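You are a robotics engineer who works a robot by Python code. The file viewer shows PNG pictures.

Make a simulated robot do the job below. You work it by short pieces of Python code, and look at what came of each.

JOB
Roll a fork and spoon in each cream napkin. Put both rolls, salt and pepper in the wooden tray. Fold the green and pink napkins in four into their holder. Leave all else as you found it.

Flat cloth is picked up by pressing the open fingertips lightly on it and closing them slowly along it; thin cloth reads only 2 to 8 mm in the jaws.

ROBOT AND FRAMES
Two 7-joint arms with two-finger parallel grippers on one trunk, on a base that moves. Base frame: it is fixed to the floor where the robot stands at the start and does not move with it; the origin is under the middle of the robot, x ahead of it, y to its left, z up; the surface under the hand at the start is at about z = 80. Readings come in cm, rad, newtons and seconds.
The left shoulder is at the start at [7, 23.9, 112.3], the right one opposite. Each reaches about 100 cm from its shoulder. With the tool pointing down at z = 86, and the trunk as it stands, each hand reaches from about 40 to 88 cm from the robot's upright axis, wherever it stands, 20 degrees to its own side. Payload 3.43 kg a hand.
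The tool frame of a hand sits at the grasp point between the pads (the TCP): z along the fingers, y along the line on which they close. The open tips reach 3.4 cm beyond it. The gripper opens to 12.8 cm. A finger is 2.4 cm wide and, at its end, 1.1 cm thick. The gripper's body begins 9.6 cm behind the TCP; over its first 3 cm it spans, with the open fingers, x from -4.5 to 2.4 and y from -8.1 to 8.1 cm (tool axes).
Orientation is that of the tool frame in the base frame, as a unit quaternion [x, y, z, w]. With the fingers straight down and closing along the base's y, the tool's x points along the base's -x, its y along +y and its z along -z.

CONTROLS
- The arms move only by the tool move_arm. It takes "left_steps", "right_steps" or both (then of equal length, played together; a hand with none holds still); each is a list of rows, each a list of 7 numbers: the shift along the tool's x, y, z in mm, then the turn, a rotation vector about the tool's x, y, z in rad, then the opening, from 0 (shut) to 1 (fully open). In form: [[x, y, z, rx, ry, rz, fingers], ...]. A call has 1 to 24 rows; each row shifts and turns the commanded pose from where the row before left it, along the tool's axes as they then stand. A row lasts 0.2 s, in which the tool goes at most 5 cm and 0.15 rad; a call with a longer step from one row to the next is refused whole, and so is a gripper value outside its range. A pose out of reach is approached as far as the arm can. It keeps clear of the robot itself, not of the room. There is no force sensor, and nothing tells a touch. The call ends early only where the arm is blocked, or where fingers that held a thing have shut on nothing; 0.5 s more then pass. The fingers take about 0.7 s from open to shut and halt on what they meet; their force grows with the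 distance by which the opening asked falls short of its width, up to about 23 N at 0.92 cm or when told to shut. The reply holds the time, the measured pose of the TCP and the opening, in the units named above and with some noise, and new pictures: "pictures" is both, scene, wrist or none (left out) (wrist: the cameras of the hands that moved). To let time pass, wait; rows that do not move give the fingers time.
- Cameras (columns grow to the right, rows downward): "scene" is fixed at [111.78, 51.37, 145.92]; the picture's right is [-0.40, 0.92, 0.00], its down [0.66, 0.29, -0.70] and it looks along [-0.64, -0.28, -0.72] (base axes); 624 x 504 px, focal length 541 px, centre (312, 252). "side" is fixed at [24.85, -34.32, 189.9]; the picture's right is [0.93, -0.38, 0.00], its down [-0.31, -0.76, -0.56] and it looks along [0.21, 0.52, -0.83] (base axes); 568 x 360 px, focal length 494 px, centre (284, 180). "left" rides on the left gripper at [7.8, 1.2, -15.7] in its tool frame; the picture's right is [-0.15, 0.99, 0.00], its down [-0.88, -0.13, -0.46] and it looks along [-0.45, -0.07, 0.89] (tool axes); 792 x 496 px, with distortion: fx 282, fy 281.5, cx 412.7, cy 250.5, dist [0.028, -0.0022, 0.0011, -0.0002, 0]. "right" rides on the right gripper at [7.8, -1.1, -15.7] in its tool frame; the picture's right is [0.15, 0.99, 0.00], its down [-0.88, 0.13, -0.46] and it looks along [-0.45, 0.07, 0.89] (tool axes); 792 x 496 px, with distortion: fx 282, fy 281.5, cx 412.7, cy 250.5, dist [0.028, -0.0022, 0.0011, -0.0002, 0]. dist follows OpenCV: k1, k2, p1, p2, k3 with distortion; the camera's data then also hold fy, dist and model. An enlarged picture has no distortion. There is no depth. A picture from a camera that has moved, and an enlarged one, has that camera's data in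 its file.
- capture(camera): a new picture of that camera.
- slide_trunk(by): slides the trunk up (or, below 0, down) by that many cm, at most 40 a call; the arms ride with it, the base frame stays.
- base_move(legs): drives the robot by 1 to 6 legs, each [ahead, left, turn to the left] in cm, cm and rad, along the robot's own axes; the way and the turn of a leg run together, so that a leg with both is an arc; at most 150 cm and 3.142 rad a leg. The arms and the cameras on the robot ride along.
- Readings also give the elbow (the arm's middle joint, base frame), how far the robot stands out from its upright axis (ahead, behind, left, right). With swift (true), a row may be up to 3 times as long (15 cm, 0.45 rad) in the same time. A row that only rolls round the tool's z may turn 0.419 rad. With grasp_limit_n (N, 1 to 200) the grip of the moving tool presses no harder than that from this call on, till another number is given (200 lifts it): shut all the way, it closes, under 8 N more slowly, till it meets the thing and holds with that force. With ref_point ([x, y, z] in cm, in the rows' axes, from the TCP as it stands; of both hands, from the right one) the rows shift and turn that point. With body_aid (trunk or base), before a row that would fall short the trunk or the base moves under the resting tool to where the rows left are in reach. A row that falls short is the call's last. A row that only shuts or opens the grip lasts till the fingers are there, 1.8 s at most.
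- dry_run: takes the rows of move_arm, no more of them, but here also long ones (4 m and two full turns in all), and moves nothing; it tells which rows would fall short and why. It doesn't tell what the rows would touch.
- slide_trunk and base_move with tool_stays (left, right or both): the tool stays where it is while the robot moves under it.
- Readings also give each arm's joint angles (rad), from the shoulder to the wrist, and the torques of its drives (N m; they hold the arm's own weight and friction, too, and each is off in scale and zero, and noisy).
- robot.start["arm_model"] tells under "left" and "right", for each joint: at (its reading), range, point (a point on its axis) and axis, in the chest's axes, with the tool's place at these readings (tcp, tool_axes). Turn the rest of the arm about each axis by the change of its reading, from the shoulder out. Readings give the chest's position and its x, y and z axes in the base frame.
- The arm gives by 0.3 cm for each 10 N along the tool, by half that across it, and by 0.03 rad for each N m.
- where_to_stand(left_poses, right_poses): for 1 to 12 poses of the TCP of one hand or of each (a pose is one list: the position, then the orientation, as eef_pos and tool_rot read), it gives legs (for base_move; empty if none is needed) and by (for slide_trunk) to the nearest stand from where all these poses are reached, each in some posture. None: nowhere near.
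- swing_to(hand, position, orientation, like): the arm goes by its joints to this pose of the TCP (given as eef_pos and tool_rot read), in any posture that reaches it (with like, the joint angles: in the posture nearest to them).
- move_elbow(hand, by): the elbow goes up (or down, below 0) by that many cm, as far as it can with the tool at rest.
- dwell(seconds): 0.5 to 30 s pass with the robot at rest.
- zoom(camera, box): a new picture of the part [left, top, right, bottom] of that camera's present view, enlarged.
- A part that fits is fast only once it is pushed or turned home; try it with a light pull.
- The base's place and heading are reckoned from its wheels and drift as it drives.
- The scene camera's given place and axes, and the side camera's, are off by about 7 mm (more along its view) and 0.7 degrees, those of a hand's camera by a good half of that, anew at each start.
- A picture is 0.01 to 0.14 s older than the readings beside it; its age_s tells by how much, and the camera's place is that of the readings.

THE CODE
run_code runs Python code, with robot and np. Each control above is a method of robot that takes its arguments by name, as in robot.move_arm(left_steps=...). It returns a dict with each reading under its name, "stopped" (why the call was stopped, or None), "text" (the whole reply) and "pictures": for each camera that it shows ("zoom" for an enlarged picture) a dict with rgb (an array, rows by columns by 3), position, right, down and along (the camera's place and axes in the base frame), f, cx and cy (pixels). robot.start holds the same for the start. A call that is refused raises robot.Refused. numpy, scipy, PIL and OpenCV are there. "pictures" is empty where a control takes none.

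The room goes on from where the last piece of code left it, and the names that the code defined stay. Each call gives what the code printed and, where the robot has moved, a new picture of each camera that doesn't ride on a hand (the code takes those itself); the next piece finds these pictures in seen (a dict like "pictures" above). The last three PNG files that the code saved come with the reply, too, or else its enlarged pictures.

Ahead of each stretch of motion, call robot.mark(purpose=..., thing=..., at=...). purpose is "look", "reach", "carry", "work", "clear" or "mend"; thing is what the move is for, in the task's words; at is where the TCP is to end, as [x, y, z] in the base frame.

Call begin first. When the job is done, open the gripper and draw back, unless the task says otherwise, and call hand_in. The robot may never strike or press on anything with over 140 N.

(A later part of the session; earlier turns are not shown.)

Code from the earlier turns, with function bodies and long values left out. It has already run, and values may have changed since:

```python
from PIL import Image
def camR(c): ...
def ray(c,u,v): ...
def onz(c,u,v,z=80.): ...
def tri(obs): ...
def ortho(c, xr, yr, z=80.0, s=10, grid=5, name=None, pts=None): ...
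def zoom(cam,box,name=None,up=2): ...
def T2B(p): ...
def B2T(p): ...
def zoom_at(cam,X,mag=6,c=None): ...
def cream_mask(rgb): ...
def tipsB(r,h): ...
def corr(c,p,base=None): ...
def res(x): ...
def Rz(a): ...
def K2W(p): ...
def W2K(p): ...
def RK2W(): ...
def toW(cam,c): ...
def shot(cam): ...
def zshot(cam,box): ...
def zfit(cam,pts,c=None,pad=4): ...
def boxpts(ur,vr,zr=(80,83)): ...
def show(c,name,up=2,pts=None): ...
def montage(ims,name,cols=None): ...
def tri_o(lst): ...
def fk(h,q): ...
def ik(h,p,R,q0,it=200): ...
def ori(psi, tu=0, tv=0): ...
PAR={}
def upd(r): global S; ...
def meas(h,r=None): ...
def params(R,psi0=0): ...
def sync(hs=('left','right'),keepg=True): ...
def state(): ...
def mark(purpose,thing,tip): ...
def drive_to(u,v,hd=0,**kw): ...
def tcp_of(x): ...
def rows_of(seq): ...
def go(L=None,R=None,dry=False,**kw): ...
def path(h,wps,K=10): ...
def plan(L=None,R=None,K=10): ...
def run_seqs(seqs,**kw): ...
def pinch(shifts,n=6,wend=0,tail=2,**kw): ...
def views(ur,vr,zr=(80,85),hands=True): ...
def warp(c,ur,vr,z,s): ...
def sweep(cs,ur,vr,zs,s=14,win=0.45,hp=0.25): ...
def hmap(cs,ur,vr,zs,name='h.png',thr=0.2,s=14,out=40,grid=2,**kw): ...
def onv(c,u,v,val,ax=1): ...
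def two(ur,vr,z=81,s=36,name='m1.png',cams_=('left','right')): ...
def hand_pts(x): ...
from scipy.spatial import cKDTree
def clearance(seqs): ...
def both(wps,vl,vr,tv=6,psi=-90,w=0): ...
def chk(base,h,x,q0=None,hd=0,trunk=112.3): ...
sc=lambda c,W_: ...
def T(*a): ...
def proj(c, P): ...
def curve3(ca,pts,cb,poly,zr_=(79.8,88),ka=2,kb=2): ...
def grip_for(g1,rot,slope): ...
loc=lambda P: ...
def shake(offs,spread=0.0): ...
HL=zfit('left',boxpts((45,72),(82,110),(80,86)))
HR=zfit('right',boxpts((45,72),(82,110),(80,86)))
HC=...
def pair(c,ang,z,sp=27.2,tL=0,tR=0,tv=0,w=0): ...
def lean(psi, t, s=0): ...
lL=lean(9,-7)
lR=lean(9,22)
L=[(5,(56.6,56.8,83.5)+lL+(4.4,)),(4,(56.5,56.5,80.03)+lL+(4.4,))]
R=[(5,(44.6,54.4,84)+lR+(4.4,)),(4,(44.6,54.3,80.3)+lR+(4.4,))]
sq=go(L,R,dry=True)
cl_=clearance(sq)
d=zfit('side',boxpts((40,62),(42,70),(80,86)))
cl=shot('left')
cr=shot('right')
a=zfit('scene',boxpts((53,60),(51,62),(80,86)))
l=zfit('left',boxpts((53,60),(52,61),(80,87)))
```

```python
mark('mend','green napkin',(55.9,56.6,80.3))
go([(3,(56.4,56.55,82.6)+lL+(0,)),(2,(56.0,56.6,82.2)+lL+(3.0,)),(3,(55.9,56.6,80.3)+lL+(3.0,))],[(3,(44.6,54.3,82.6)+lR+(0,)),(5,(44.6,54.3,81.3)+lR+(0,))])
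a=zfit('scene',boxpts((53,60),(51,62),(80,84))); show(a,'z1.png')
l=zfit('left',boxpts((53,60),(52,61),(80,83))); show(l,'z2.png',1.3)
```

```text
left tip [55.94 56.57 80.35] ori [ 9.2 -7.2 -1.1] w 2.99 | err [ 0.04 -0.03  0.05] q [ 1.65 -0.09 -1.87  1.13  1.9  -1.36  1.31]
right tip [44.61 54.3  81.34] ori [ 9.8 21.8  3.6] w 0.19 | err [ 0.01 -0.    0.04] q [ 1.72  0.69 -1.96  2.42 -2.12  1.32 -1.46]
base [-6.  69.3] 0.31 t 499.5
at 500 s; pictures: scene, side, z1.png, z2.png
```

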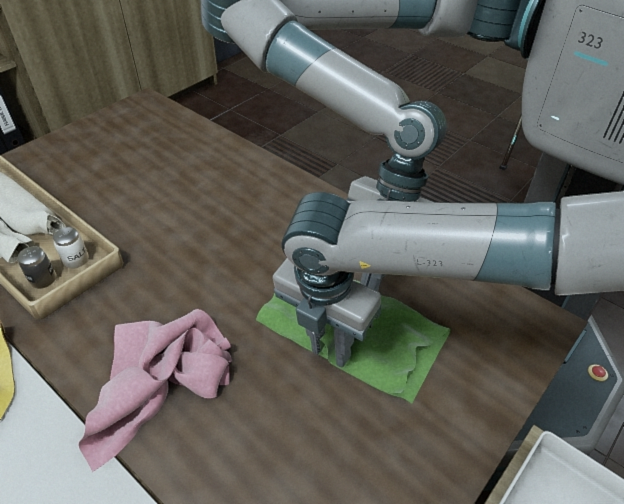

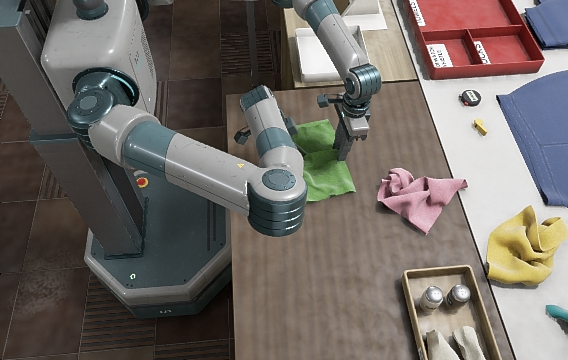

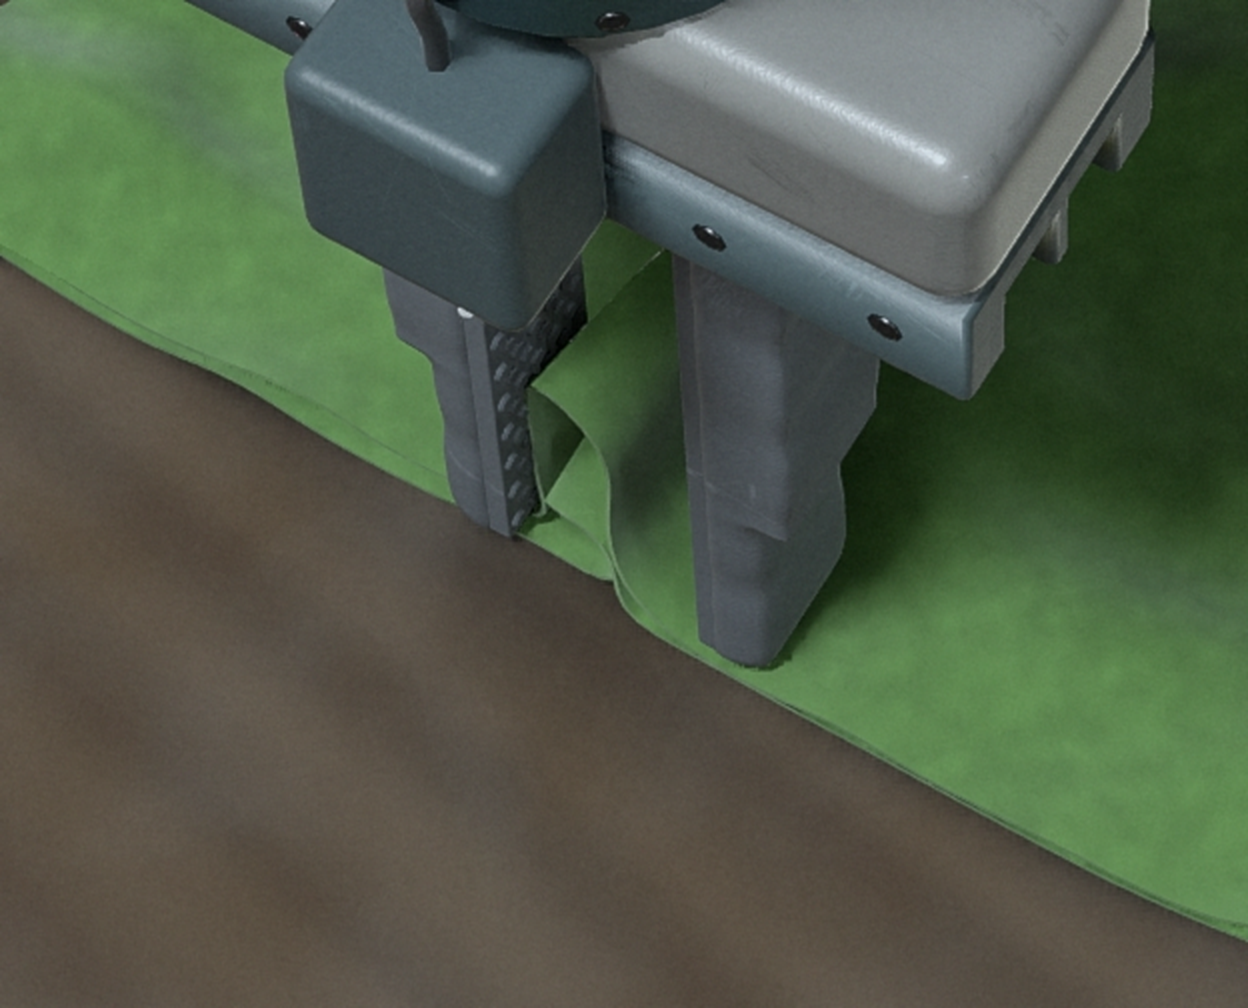

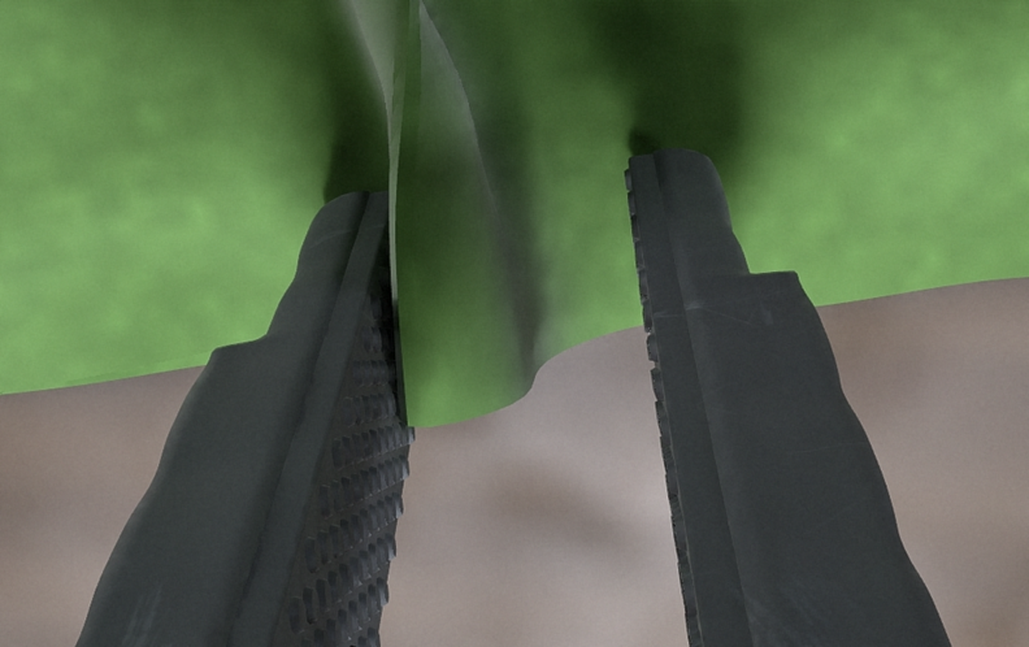

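```python
pinch({'left':(0,0)},n=5,grasp_limit_n=20)
mark('work','green napkin',(56.2,56.5,98))
go([(4,(56.1,56.6,85.5)+lL+(0,))],[(4,(44.6,54.3,85.8)+lR+(0,))])
a=zfit('scene',boxpts((44,62),(44,68),(80,86))); show(a,'z1.png')
```

```text
left tip [55.97 56.61 80.33] ori [ 9.2 -6.8 -0.8] w 1.12 | err [0.07 0.01 0.03] q [ 1.66 -0.09 -1.87  1.13  1.9  -1.36  1.31]
right tip [44.62 54.3  81.34] ori [ 9.8 21.8  3.7] w 0.19 | err [ 0.02 -0.    0.04] q [ 1.72  0.69 -1.96  2.42 -2.12  1.32 -1.46]
base [-6.  69.3] 0.31 t 502.1
left tip [56.14 56.55 85.45] ori [ 9.2 -6.9 -0.8] w 1.12 | err [ 0.04 -0.05 -0.05] q [ 1.71 -0.09 -1.82  1.13  1.93 -1.43  1.32]
right tip [44.63 54.26 85.82] ori [ 9.8 21.8  3.7] w 0.19 | err [ 0.03 -0.04  0.02] q [ 1.8   0.7  -1.9   2.44 -1.99  1.34 -1.5 ]
base [-6.  69.3] 0.31 t 503.4
at 503 s; pictures: scene, side, z1.png
```

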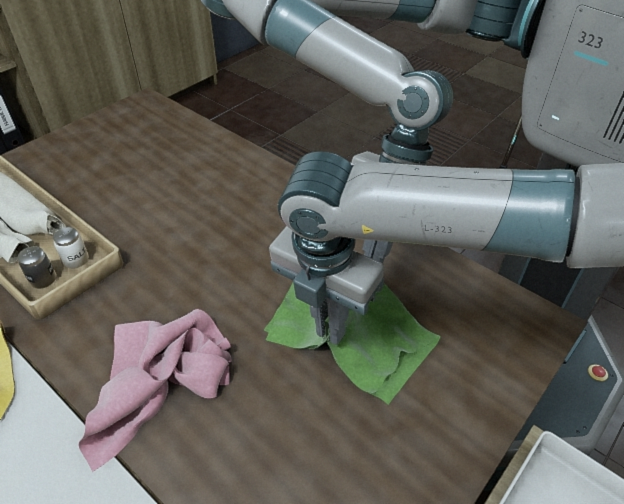

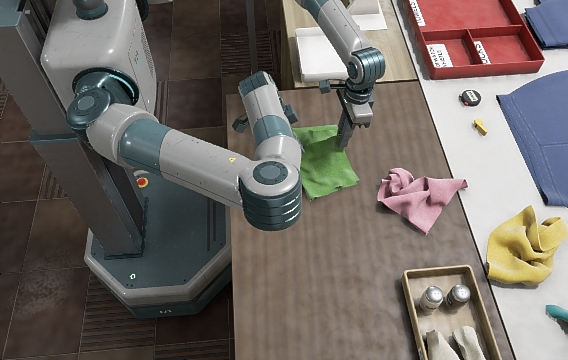

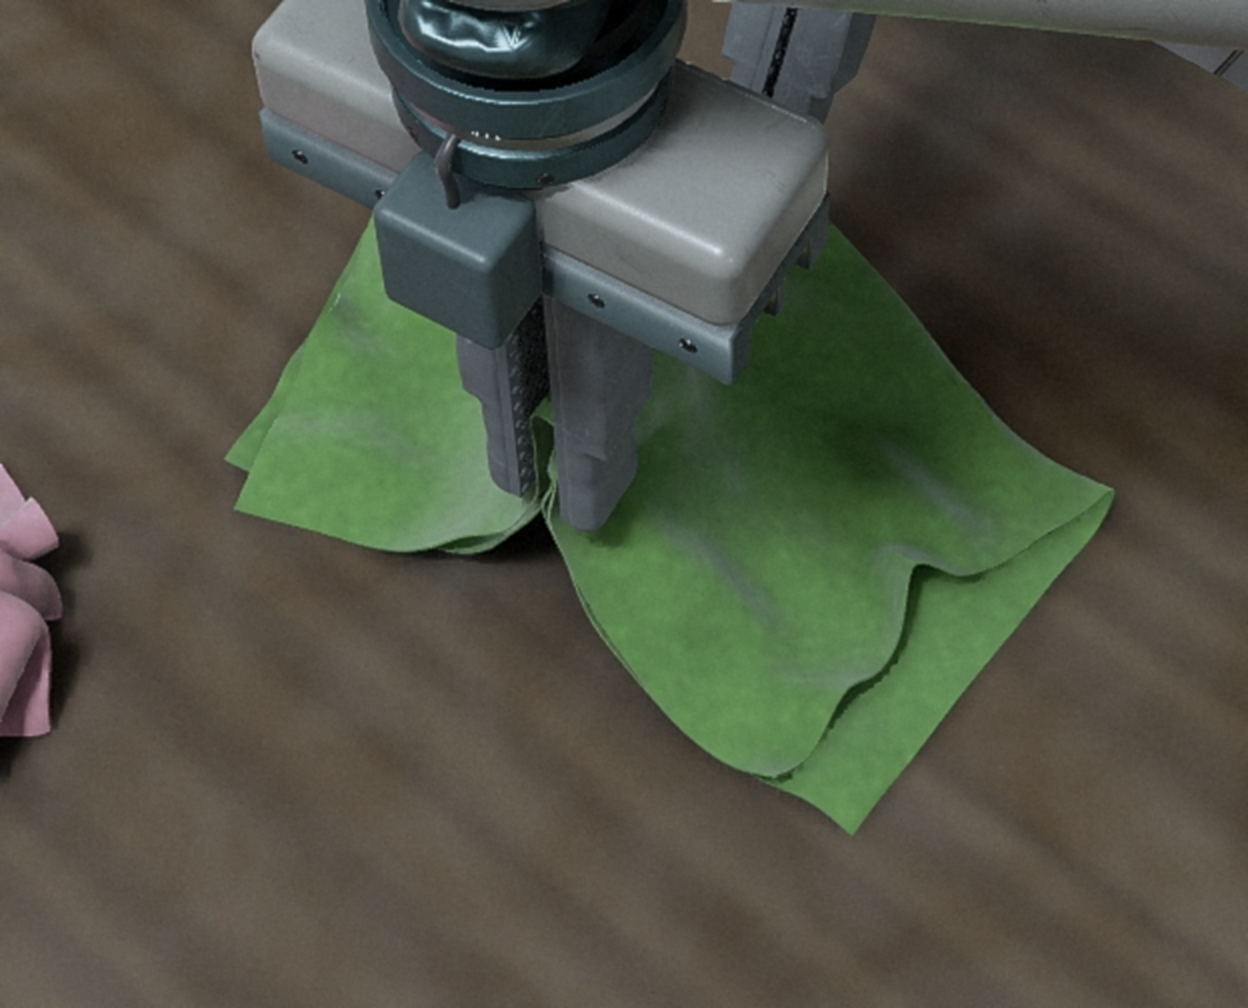

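```python
def pair2(c,ang,z,sp=11.8,tL=-7,tR=22,s=0,w=0,dz=0.3):
    e=np.array([np.cos(np.radians(ang)),np.sin(np.radians(ang))]); l=np.array(c)+e*sp/2; r=np.array(c)-e*sp/2
    return (l[0],l[1],z)+lean(ang,tL,s)+(w,),(r[0],r[1],z+dz)+lean(ang,tR,s)+(w,)
W_=[(4,pair2((51.5,55.6),9,92.5)),(5,pair2((56,58),0,97))]
L=[(n,p[0]) for n,p in W_]; R=[(n,p[1]) for n,p in W_]
sq=go(L,R,dry=True); cl_=clearance(sq); print(cl_)
if cl_.min()>2.5:
    go(L,R)
    a=zfit('scene',boxpts((46,66),(50,66),(80,98))); show(a,'z1.png')
    d=zfit('side',boxpts((46,66),(50,66),(80,98))); show(d,'z2.png')
    cl=shot('left'); cr=shot('right')
    montage([Image.fromarray(cl['rgb']),Image.fromarray(cr['rgb'])],'z3.png',1)
```

```text
left rows 9 max step 20.7 0.048
right rows 9 max step 20.7 0.048
every row is in reach
[5.3 5.3 5.3 5.3 5.3 5.4 5.3 5.3 5.3 5.3]
left tip [61.95 58.09 96.93] ori [ 0.3 -6.9  0.3] w 1.12 | err [ 0.05  0.09 -0.07] q [ 1.82 -0.18 -1.74  0.75  1.98 -1.68  0.92]
right tip [50.14 57.96 97.29] ori [ 0.2 22.3  0.1] w 0.19 | err [ 0.04 -0.04 -0.01] q [ 2.    0.58 -1.78  2.2  -1.66  1.41 -1.52]
base [-6.  69.3] 0.31 t 506.6
at 507 s; pictures: scene, side, z1.png, z2.png, z3.png
```

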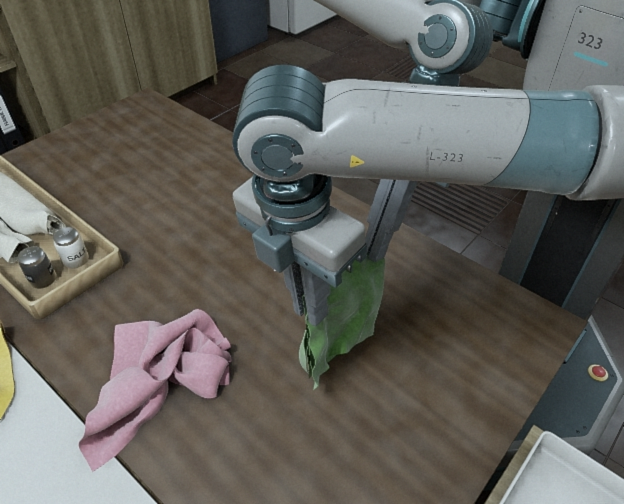

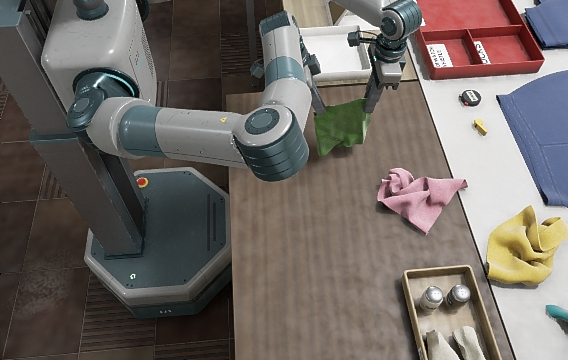

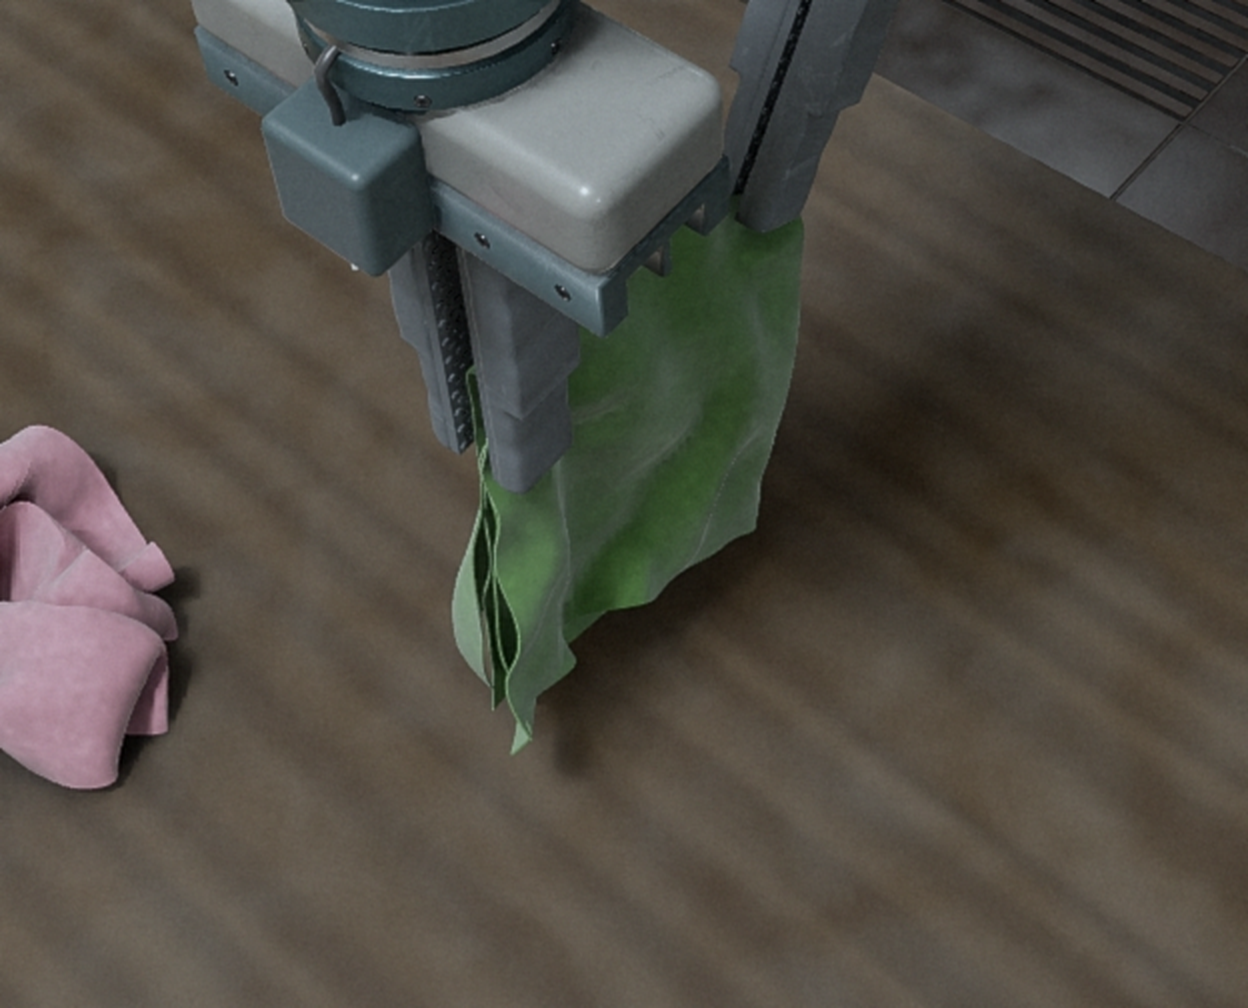

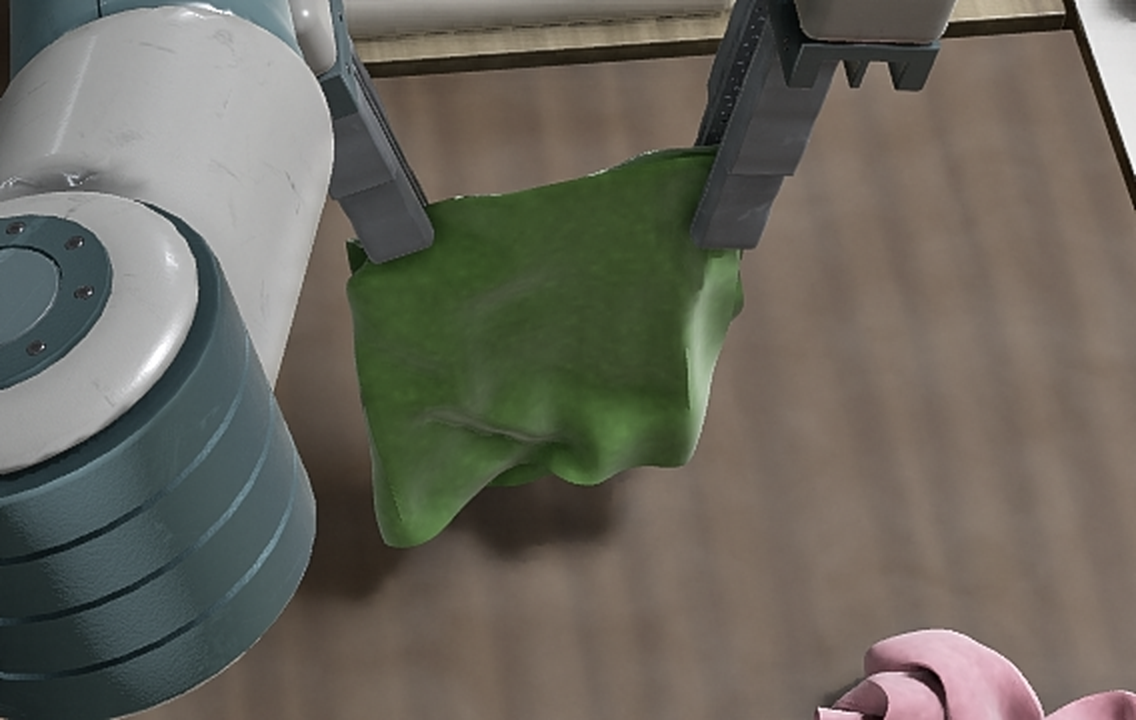

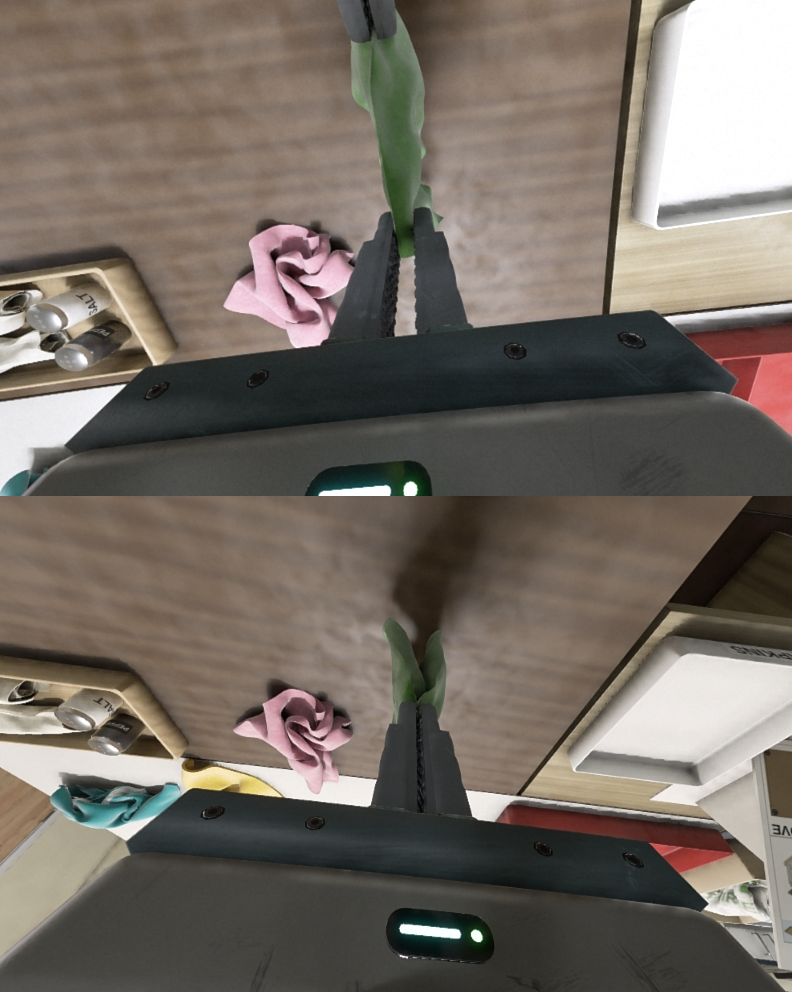

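```python
for p,q in [((1035,600),(1049,657)),((1183,767),(1103,926)),((1345,552),(1377,696))]: print(T((HL,*p),(HR,*q)))
A=T((HL,1035,600),(HR,1049,657))[0]; B=T((HL,1183,767),(HR,1103,926))[0]; C_=T((HL,1345,552),(HR,1377,696))[0]
n=np.cross(B-A,C_-A); n/=np.linalg.norm(n); print(n)
CE=[]
for p in [(975,620),(1097,765),(1297,995)]:
    dd=ray(HL,p[0]/2,p[1]/2); o=np.array(HL['position']); CE.append(o+dd*((A-o)@n)/(dd@n)); print(CE[-1].round(1))
edge=np.array([CE[0]+(CE[2]-CE[0])*t for t in np.linspace(0,2,60)])
CARD=np.vstack([edge+[0,k,0] for k in(0,2,4,8)])
for s in (0,8,15,22):
    pl,pr=pair2((59.1,101.3),0,81.6,s=s,w=2.5)
    print(s,cKDTree(CARD).query(hand_pts(np.array(pl)))[0].min().round(1),cKDTree(CARD).query(hand_pts(np.array(pr)))[0].min().round(1))
# holder check from the present stand
l=zfit('left',boxpts((48,71),(84,100),(80,84))); show(l,'z1.png',1.3,pts=np.array([h[0] for h in HC]))
```

```text
(array([ 61.7 , 109.85,  82.02]), array([0.06, 0.06]))
(array([ 66.01, 109.98,  89.31]), array([0.06, 0.06]))
(array([ 61.55, 120.92,  82.06]), array([0.1, 0.1]))
[-0.86062502 -0.01350101  0.50906021]
[ 62.  107.3  82.5]
[ 65.7 107.5  88.8]
[ 70.5 107.8  96.9]
0 0.3 8.2
8 0.6 8.2
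15 2.1 8.3
22 3.5 8.4
at 507 s; pictures: z1.png
```

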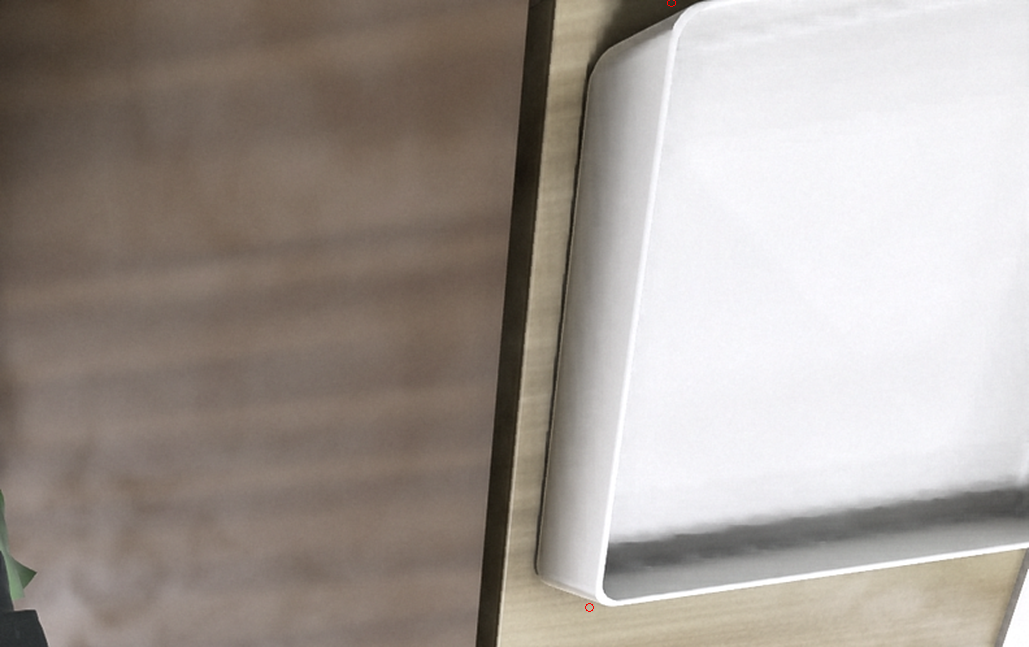

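```python
W_=[(5,pair2((58.3,74,),0,96,s=2)),(4,pair2((58.7,86),0,94.6,s=6)),(3,pair2((58.7,93.5),0,91.3,s=13)),(3,pair2((58.7,99),0,86.3,s=19)),(4,pair2((58.7,101.3),0,82.0,s=20))]
L=[(n,p[0]) for n,p in W_]; R=[(n,p[1]) for n,p in W_]
sq=go(L,R,dry=True); cl_=clearance(sq); print(cl_); print([cKDTree(CARD).query(hand_pts(x))[0].min().round(1) for x in sq['left'][-8:]])
if cl_.min()>2.5:
    mark('carry','green napkin',(64.6,101.3,82)); go(L,R)
    d=zfit('side',boxpts((47,71),(84,107),(80,86))); show(d,'z1.png')
    cl=shot('left'); cr=shot('right')
    montage([Image.fromarray(cl['rgb']),Image.fromarray(cr['rgb'])],'z3.png',1)
    a=zshot('scene',[500,400,624,504]); show(a,'z2.png',1.2)
```

```text
left rows 19 max step 33.4 0.045
right rows 19 max step 33.4 0.045
every row is in reach
[5.3 5.3 5.3 5.3 5.3 5.3 5.3 5.3 5.3 5.3 5.4 5.4 5.4 5.4 5.4 5.4 5.4 5.4
 5.4 5.4]
[np.float64(11.2), np.float64(9.5), np.float64(7.8), np.float64(6.5), np.float64(5.5), np.float64(4.6), np.float64(3.9), np.float64(3.5)]
left tip [ 64.64 101.37  81.88] ori [ 0.1 -7.1 19.7] w 1.13 | err [ 0.04  0.07 -0.12] q [ 1.72  0.46 -2.02  1.22  1.66 -1.58  0.73]
right tip [ 52.86 101.29  82.23] ori [ 0.  21.8 19.8] w 0.19 | err [ 0.06 -0.01 -0.07] q [ 1.63 -0.26 -1.81  1.4  -1.95  1.07 -1.25]
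base [-6.  69.3] 0.31 t 512.5
at 512 s; pictures: scene, side, z1.png, z3.png, z2.png
```

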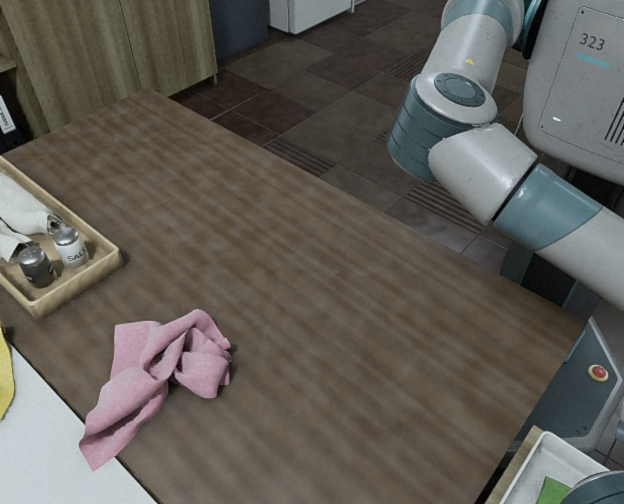

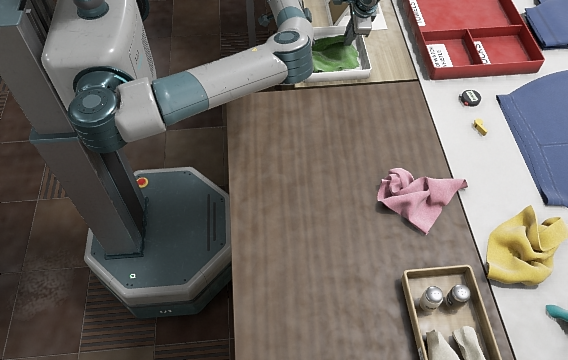

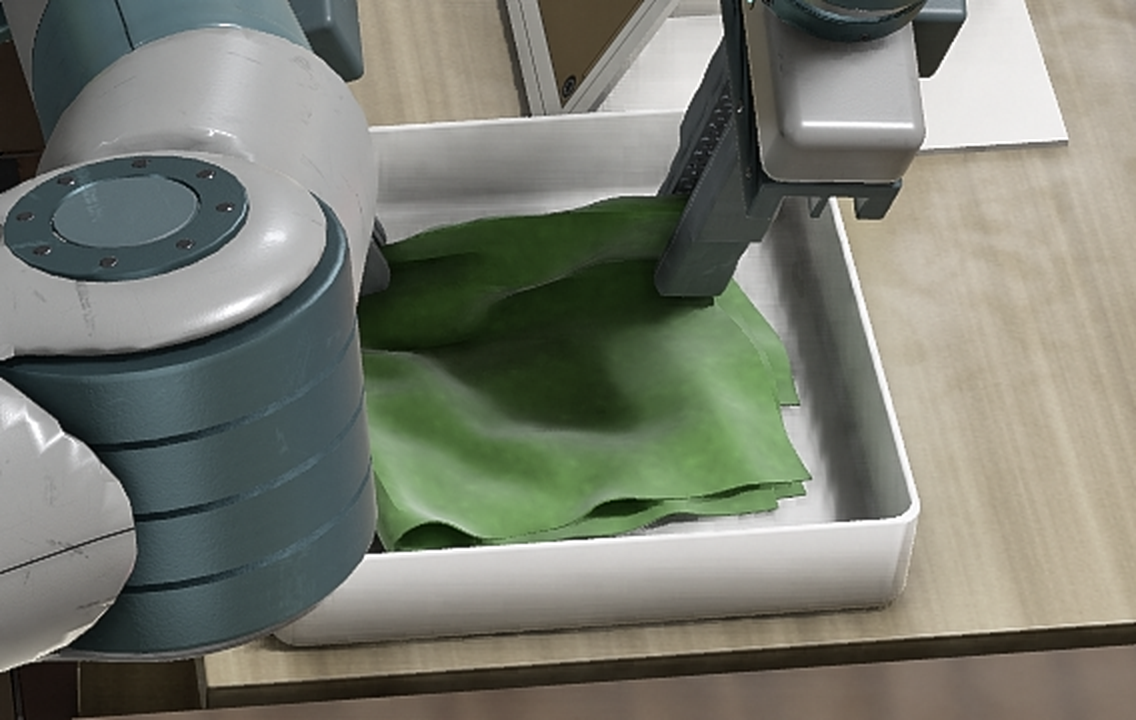

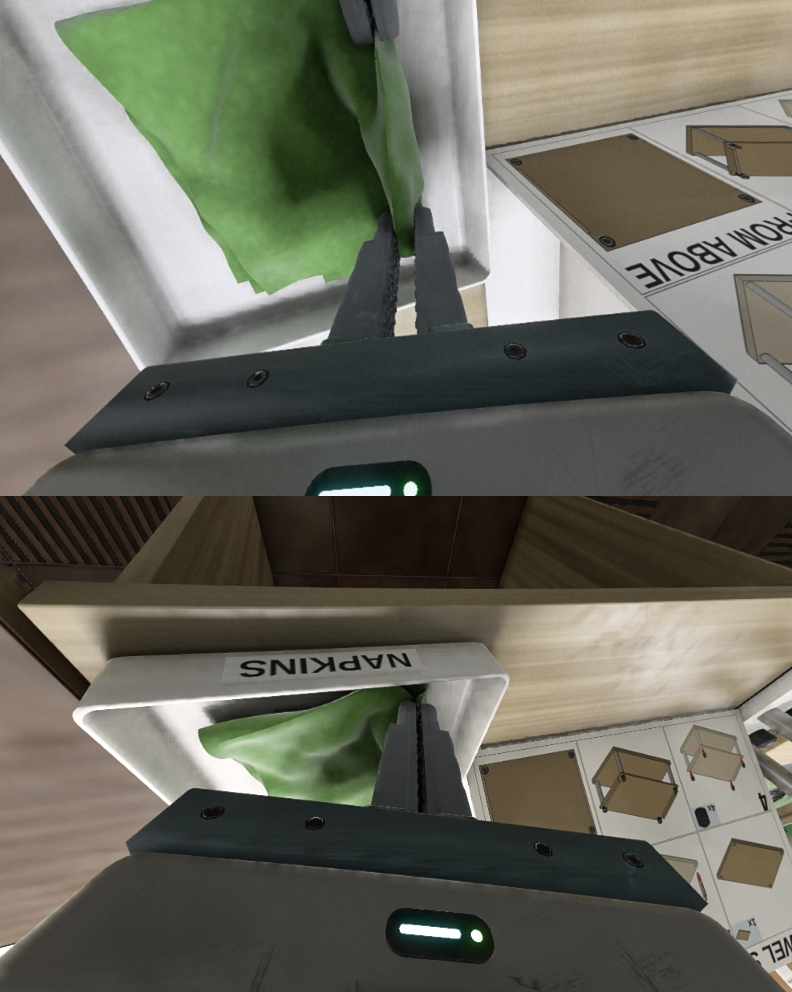

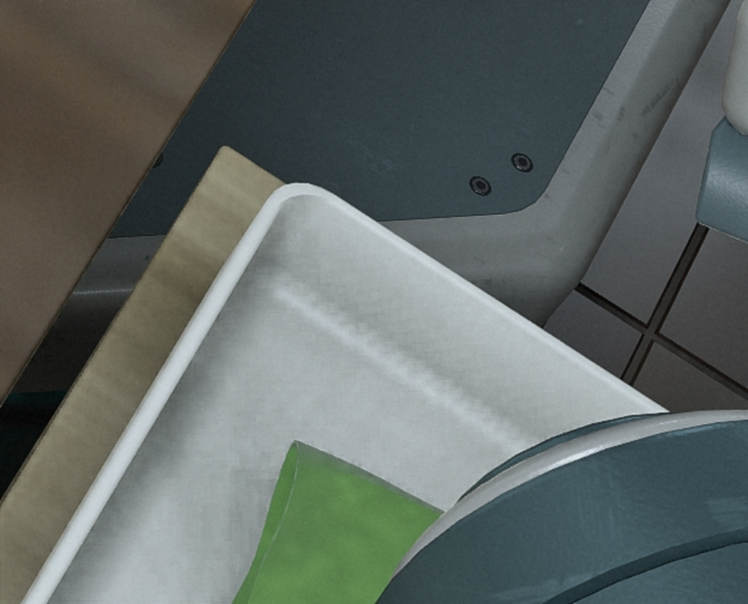

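```python
d=zfit('side',boxpts((60,70),(88,102),(80,83))); show(d,'z1.png')
l=zfit('left',boxpts((58,70),(87,102),(80,83))); show(l,'z2.png',1.5)
ortho(cl,(48,71),(84,107),z=80.7,s=36,grid=2,name='z3.png')
```

```text
at 512 s; pictures: z1.png, z2.png, z3.png
```

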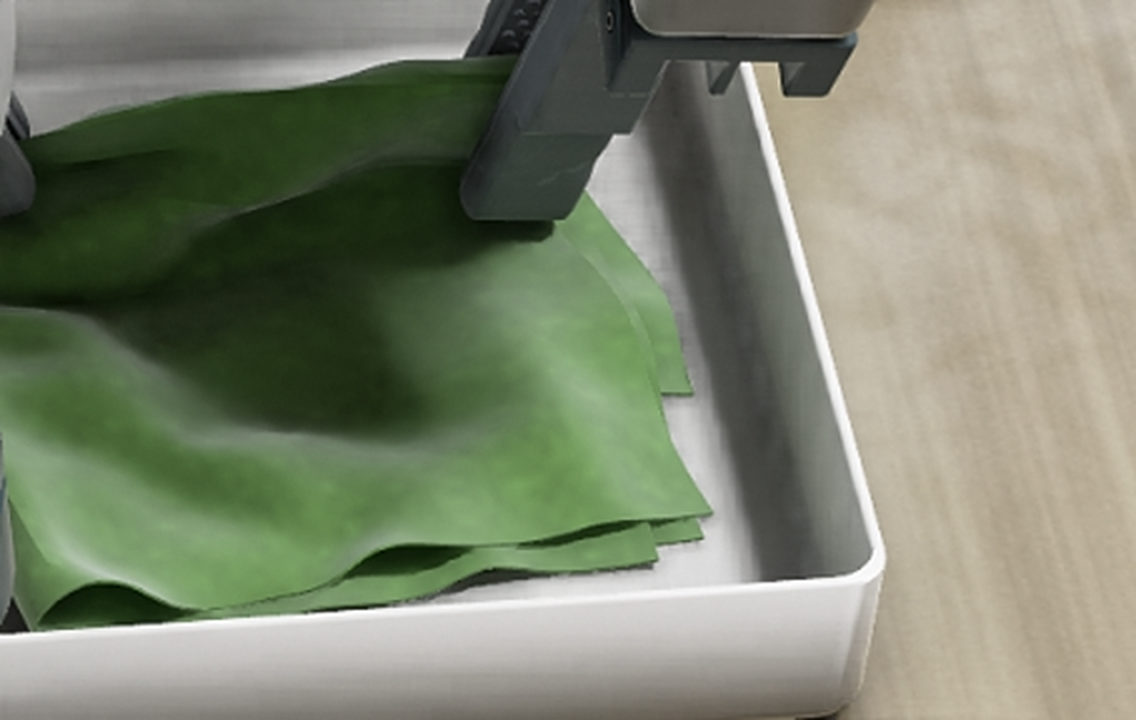

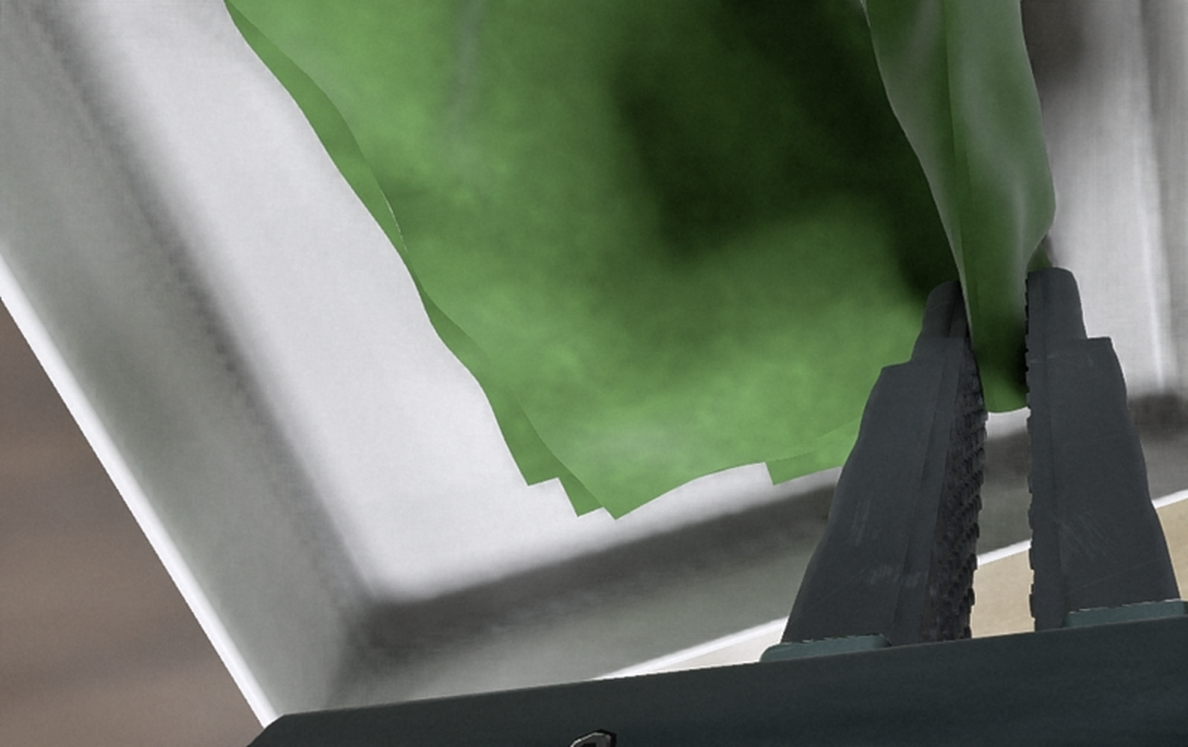

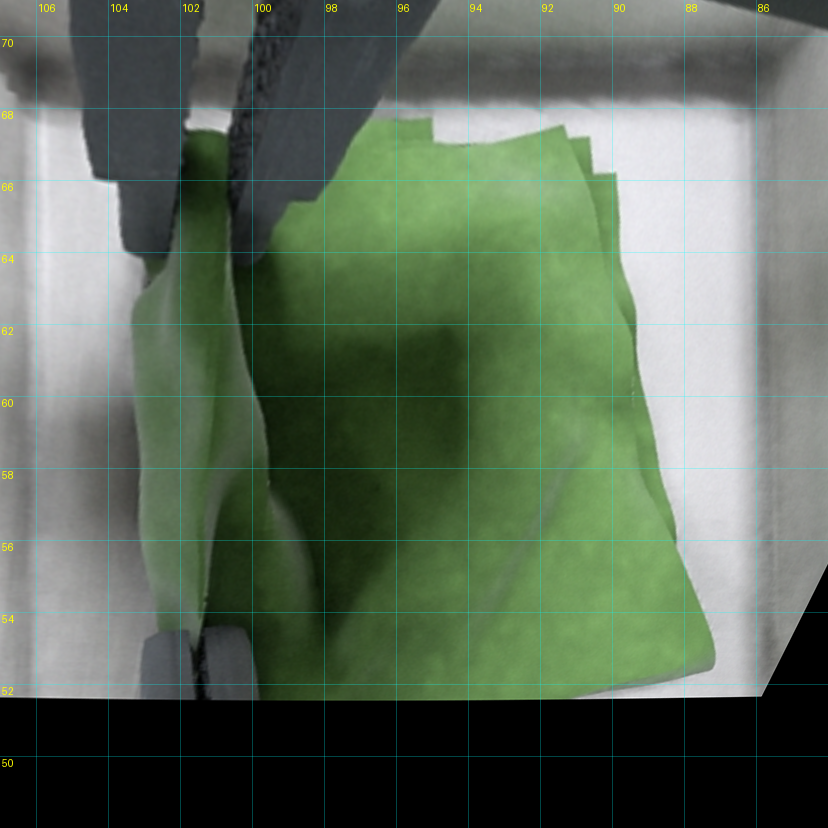

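```python
def PL(v,z,s,ang=-8,u=64.0): return (u,v,z)+lean(ang,-7,s)+(0,)
def PR(v,z,s,ang=-8,u=52.4): return (u,v,z)+lean(ang,22,s)+(0,)
L=[(4,PL(94,92,12,-3,64.4)),(3,PL(86,98.3,4,-6)),(2,PL(80.5,97.5,2)),(2,PL(82,93.8,3)),(3,PL(90.3,90.2,8)),(3,PL(95,85.3,11)),(2,PL(97.2,82.3,12)),(3,PL(99.3,81.9,12))]
R=[(4,PR(95,92.5,12,-3,52.7)),(3,PR(87.5,99,4,-6)),(2,PR(82.2,98.5,2)),(2,PR(84,95.2,3)),(3,PR(92.6,91.7,8)),(3,PR(97.6,86.3,11)),(2,PR(99.6,82.7,12)),(3,PR(101.4,82.2,12))]
sq=go(L,R,dry=True); cl_=clearance(sq); print(cl_); print([cKDTree(CARD).query(hand_pts(x))[0].min().round(1) for x in sq['left'][-6:]])
print([round(float(np.linalg.norm(a[:3]-b_[:3])),1) for a,b_ in zip(sq['left'],sq['right'])])
if cl_.min()>2.5:
    mark('mend','green napkin',(64,99.3,82)); go(L,R)
    d=zfit('side',boxpts((47,71),(84,107),(80,86))); show(d,'z1.png')
    cl=shot('left'); cr=shot('right')
    ortho(cl,(48,71),(84,107),z=80.7,s=36,grid=2,name='z3.png')
```

```text
left rows 22 max step 36.4 0.056
right rows 22 max step 35.8 0.056
every row is in reach
[5.4 5.3 5.3 5.3 5.2 5.2 5.1 5.1 5.  5.  4.9 4.9 4.9 4.9 4.9 5.  5.1 5.2
 5.3 5.4 5.4 5.4 5.4]
[np.float64(8.4), np.float64(7.1), np.float64(6.0), np.float64(5.2), np.float64(4.5), np.float64(3.9)]
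[11.8, 11.8, 11.8, 11.8, 11.8, 11.7, 11.7, 11.7, 11.7, 11.8, 11.8, 11.9, 11.9, 11.9, 11.9, 11.9, 11.9, 11.9, 11.9, 11.9, 11.8, 11.8, 11.8]
left tip [63.95 99.33 81.82] ori [-7.8 -5.4 12.8] w 1.13 | err [-0.05  0.03 -0.08] q [ 1.72  0.52 -1.97  1.3   1.68 -1.51  0.61]
right tip [ 52.42 101.4   82.07] ori [-8.6 23.4  8.5] w 0.19 | err [ 0.02 -0.   -0.13] q [ 1.66 -0.39 -1.83  1.26 -1.84  1.22 -1.21]
base [-6.  69.3] 0.31 t 517.4
at 517 s; pictures: scene, side, z1.png, z3.png
```

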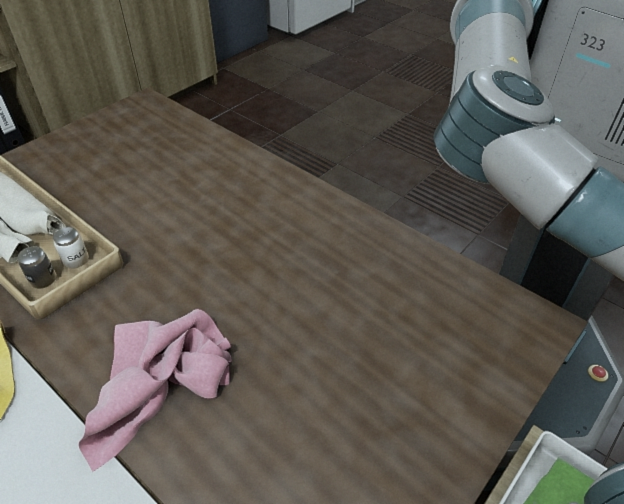

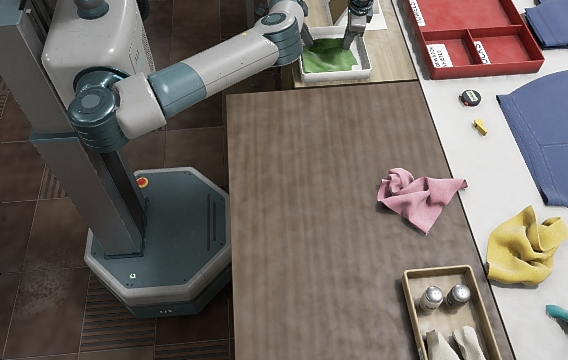

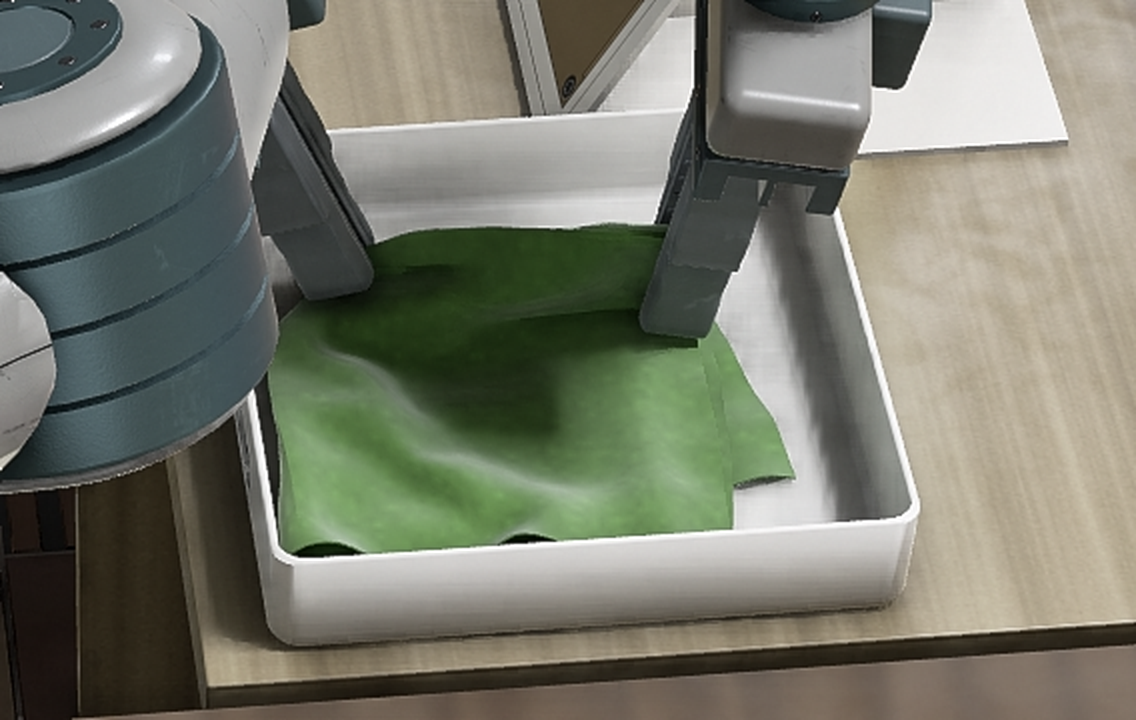

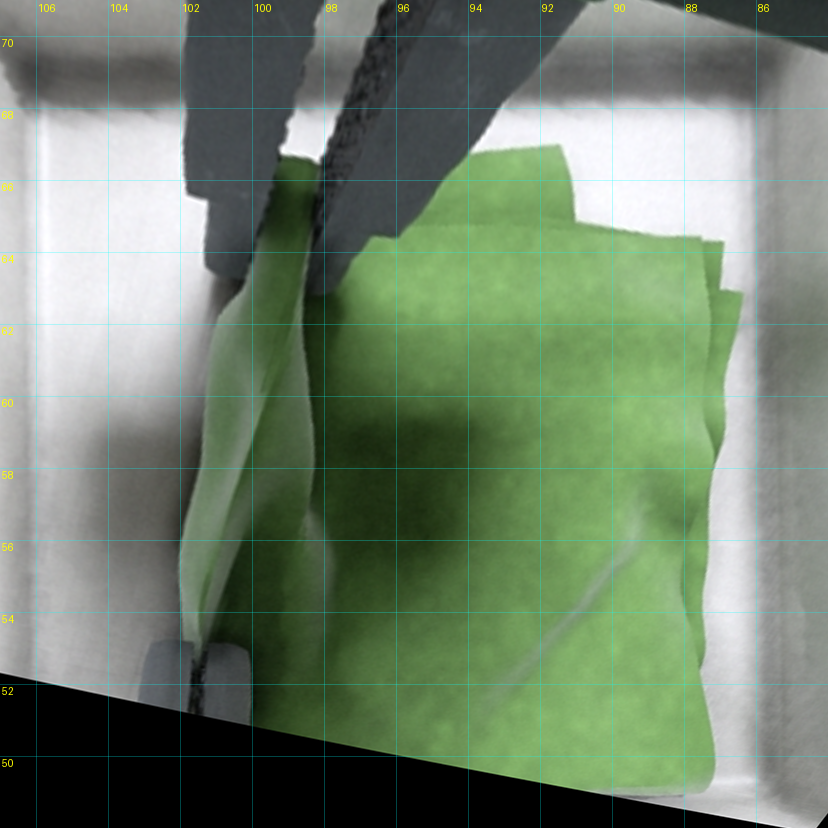

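```python
L=[(3,(63.95,99.6,82.0)+lean(-8,-7,13)+(3.0,)),(4,(64.1,102.0,81.9)+lean(-8,-7,21)+(3.0,)),(3,(64.5,100,87)+lean(-10,-7,16)+(3.5,)),(3,(65.3,92.5,86.5)+lean(-16,-9,4)+(4.5,))]
sq=go(L,None,dry=True); cl_=clearance(sq); print(cl_); print([cKDTree(CARD).query(hand_pts(x))[0].min().round(1) for x in sq['left']])
if cl_.min()>2.5 and min(cKDTree(CARD).query(hand_pts(x))[0].min() for x in sq['left'])>2:
    mark('work','green napkin',(65.3,92.5,86.5)); go(L,None)
    d=zfit('side',boxpts((47,71),(84,107),(80,86))); show(d,'z1.png')
    cl=shot('left'); cr=shot('right')
    ortho(cl,(48,71),(84,107),z=80.6,s=36,grid=2,name='z3.png')
```

```text
left rows 13 max step 30.2 0.097
every row is in reach
[ 5.4  5.3  5.3  5.3  5.2  5.   4.8  4.7  5.3  6.7  7.9  8.4  9.3 10.4]
[np.float64(3.9), np.float64(3.9), np.float64(3.9), np.float64(3.9), np.float64(3.9), np.float64(3.2), np.float64(2.5), np.float64(2.2), np.float64(2.3), np.float64(3.1), np.float64(4.0), np.float64(5.4), np.float64(7.5), np.float64(9.4)]
left tip [65.31 92.54 86.45] ori [-16.2  -7.8   6.5] w 4.54 | err [ 0.01  0.04 -0.05] q [ 1.75  0.42 -1.91  1.17  1.82 -1.57  0.42]
right tip [ 52.43 101.37  82.08] ori [-8.6 23.4  8.7] w 0.19 | err [ 0.03 -0.03 -0.12] q [ 1.66 -0.39 -1.84  1.26 -1.84  1.22 -1.21]
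base [-6.  69.3] 0.31 t 520.9
at 521 s; pictures: scene, side, z1.png, z3.png
```

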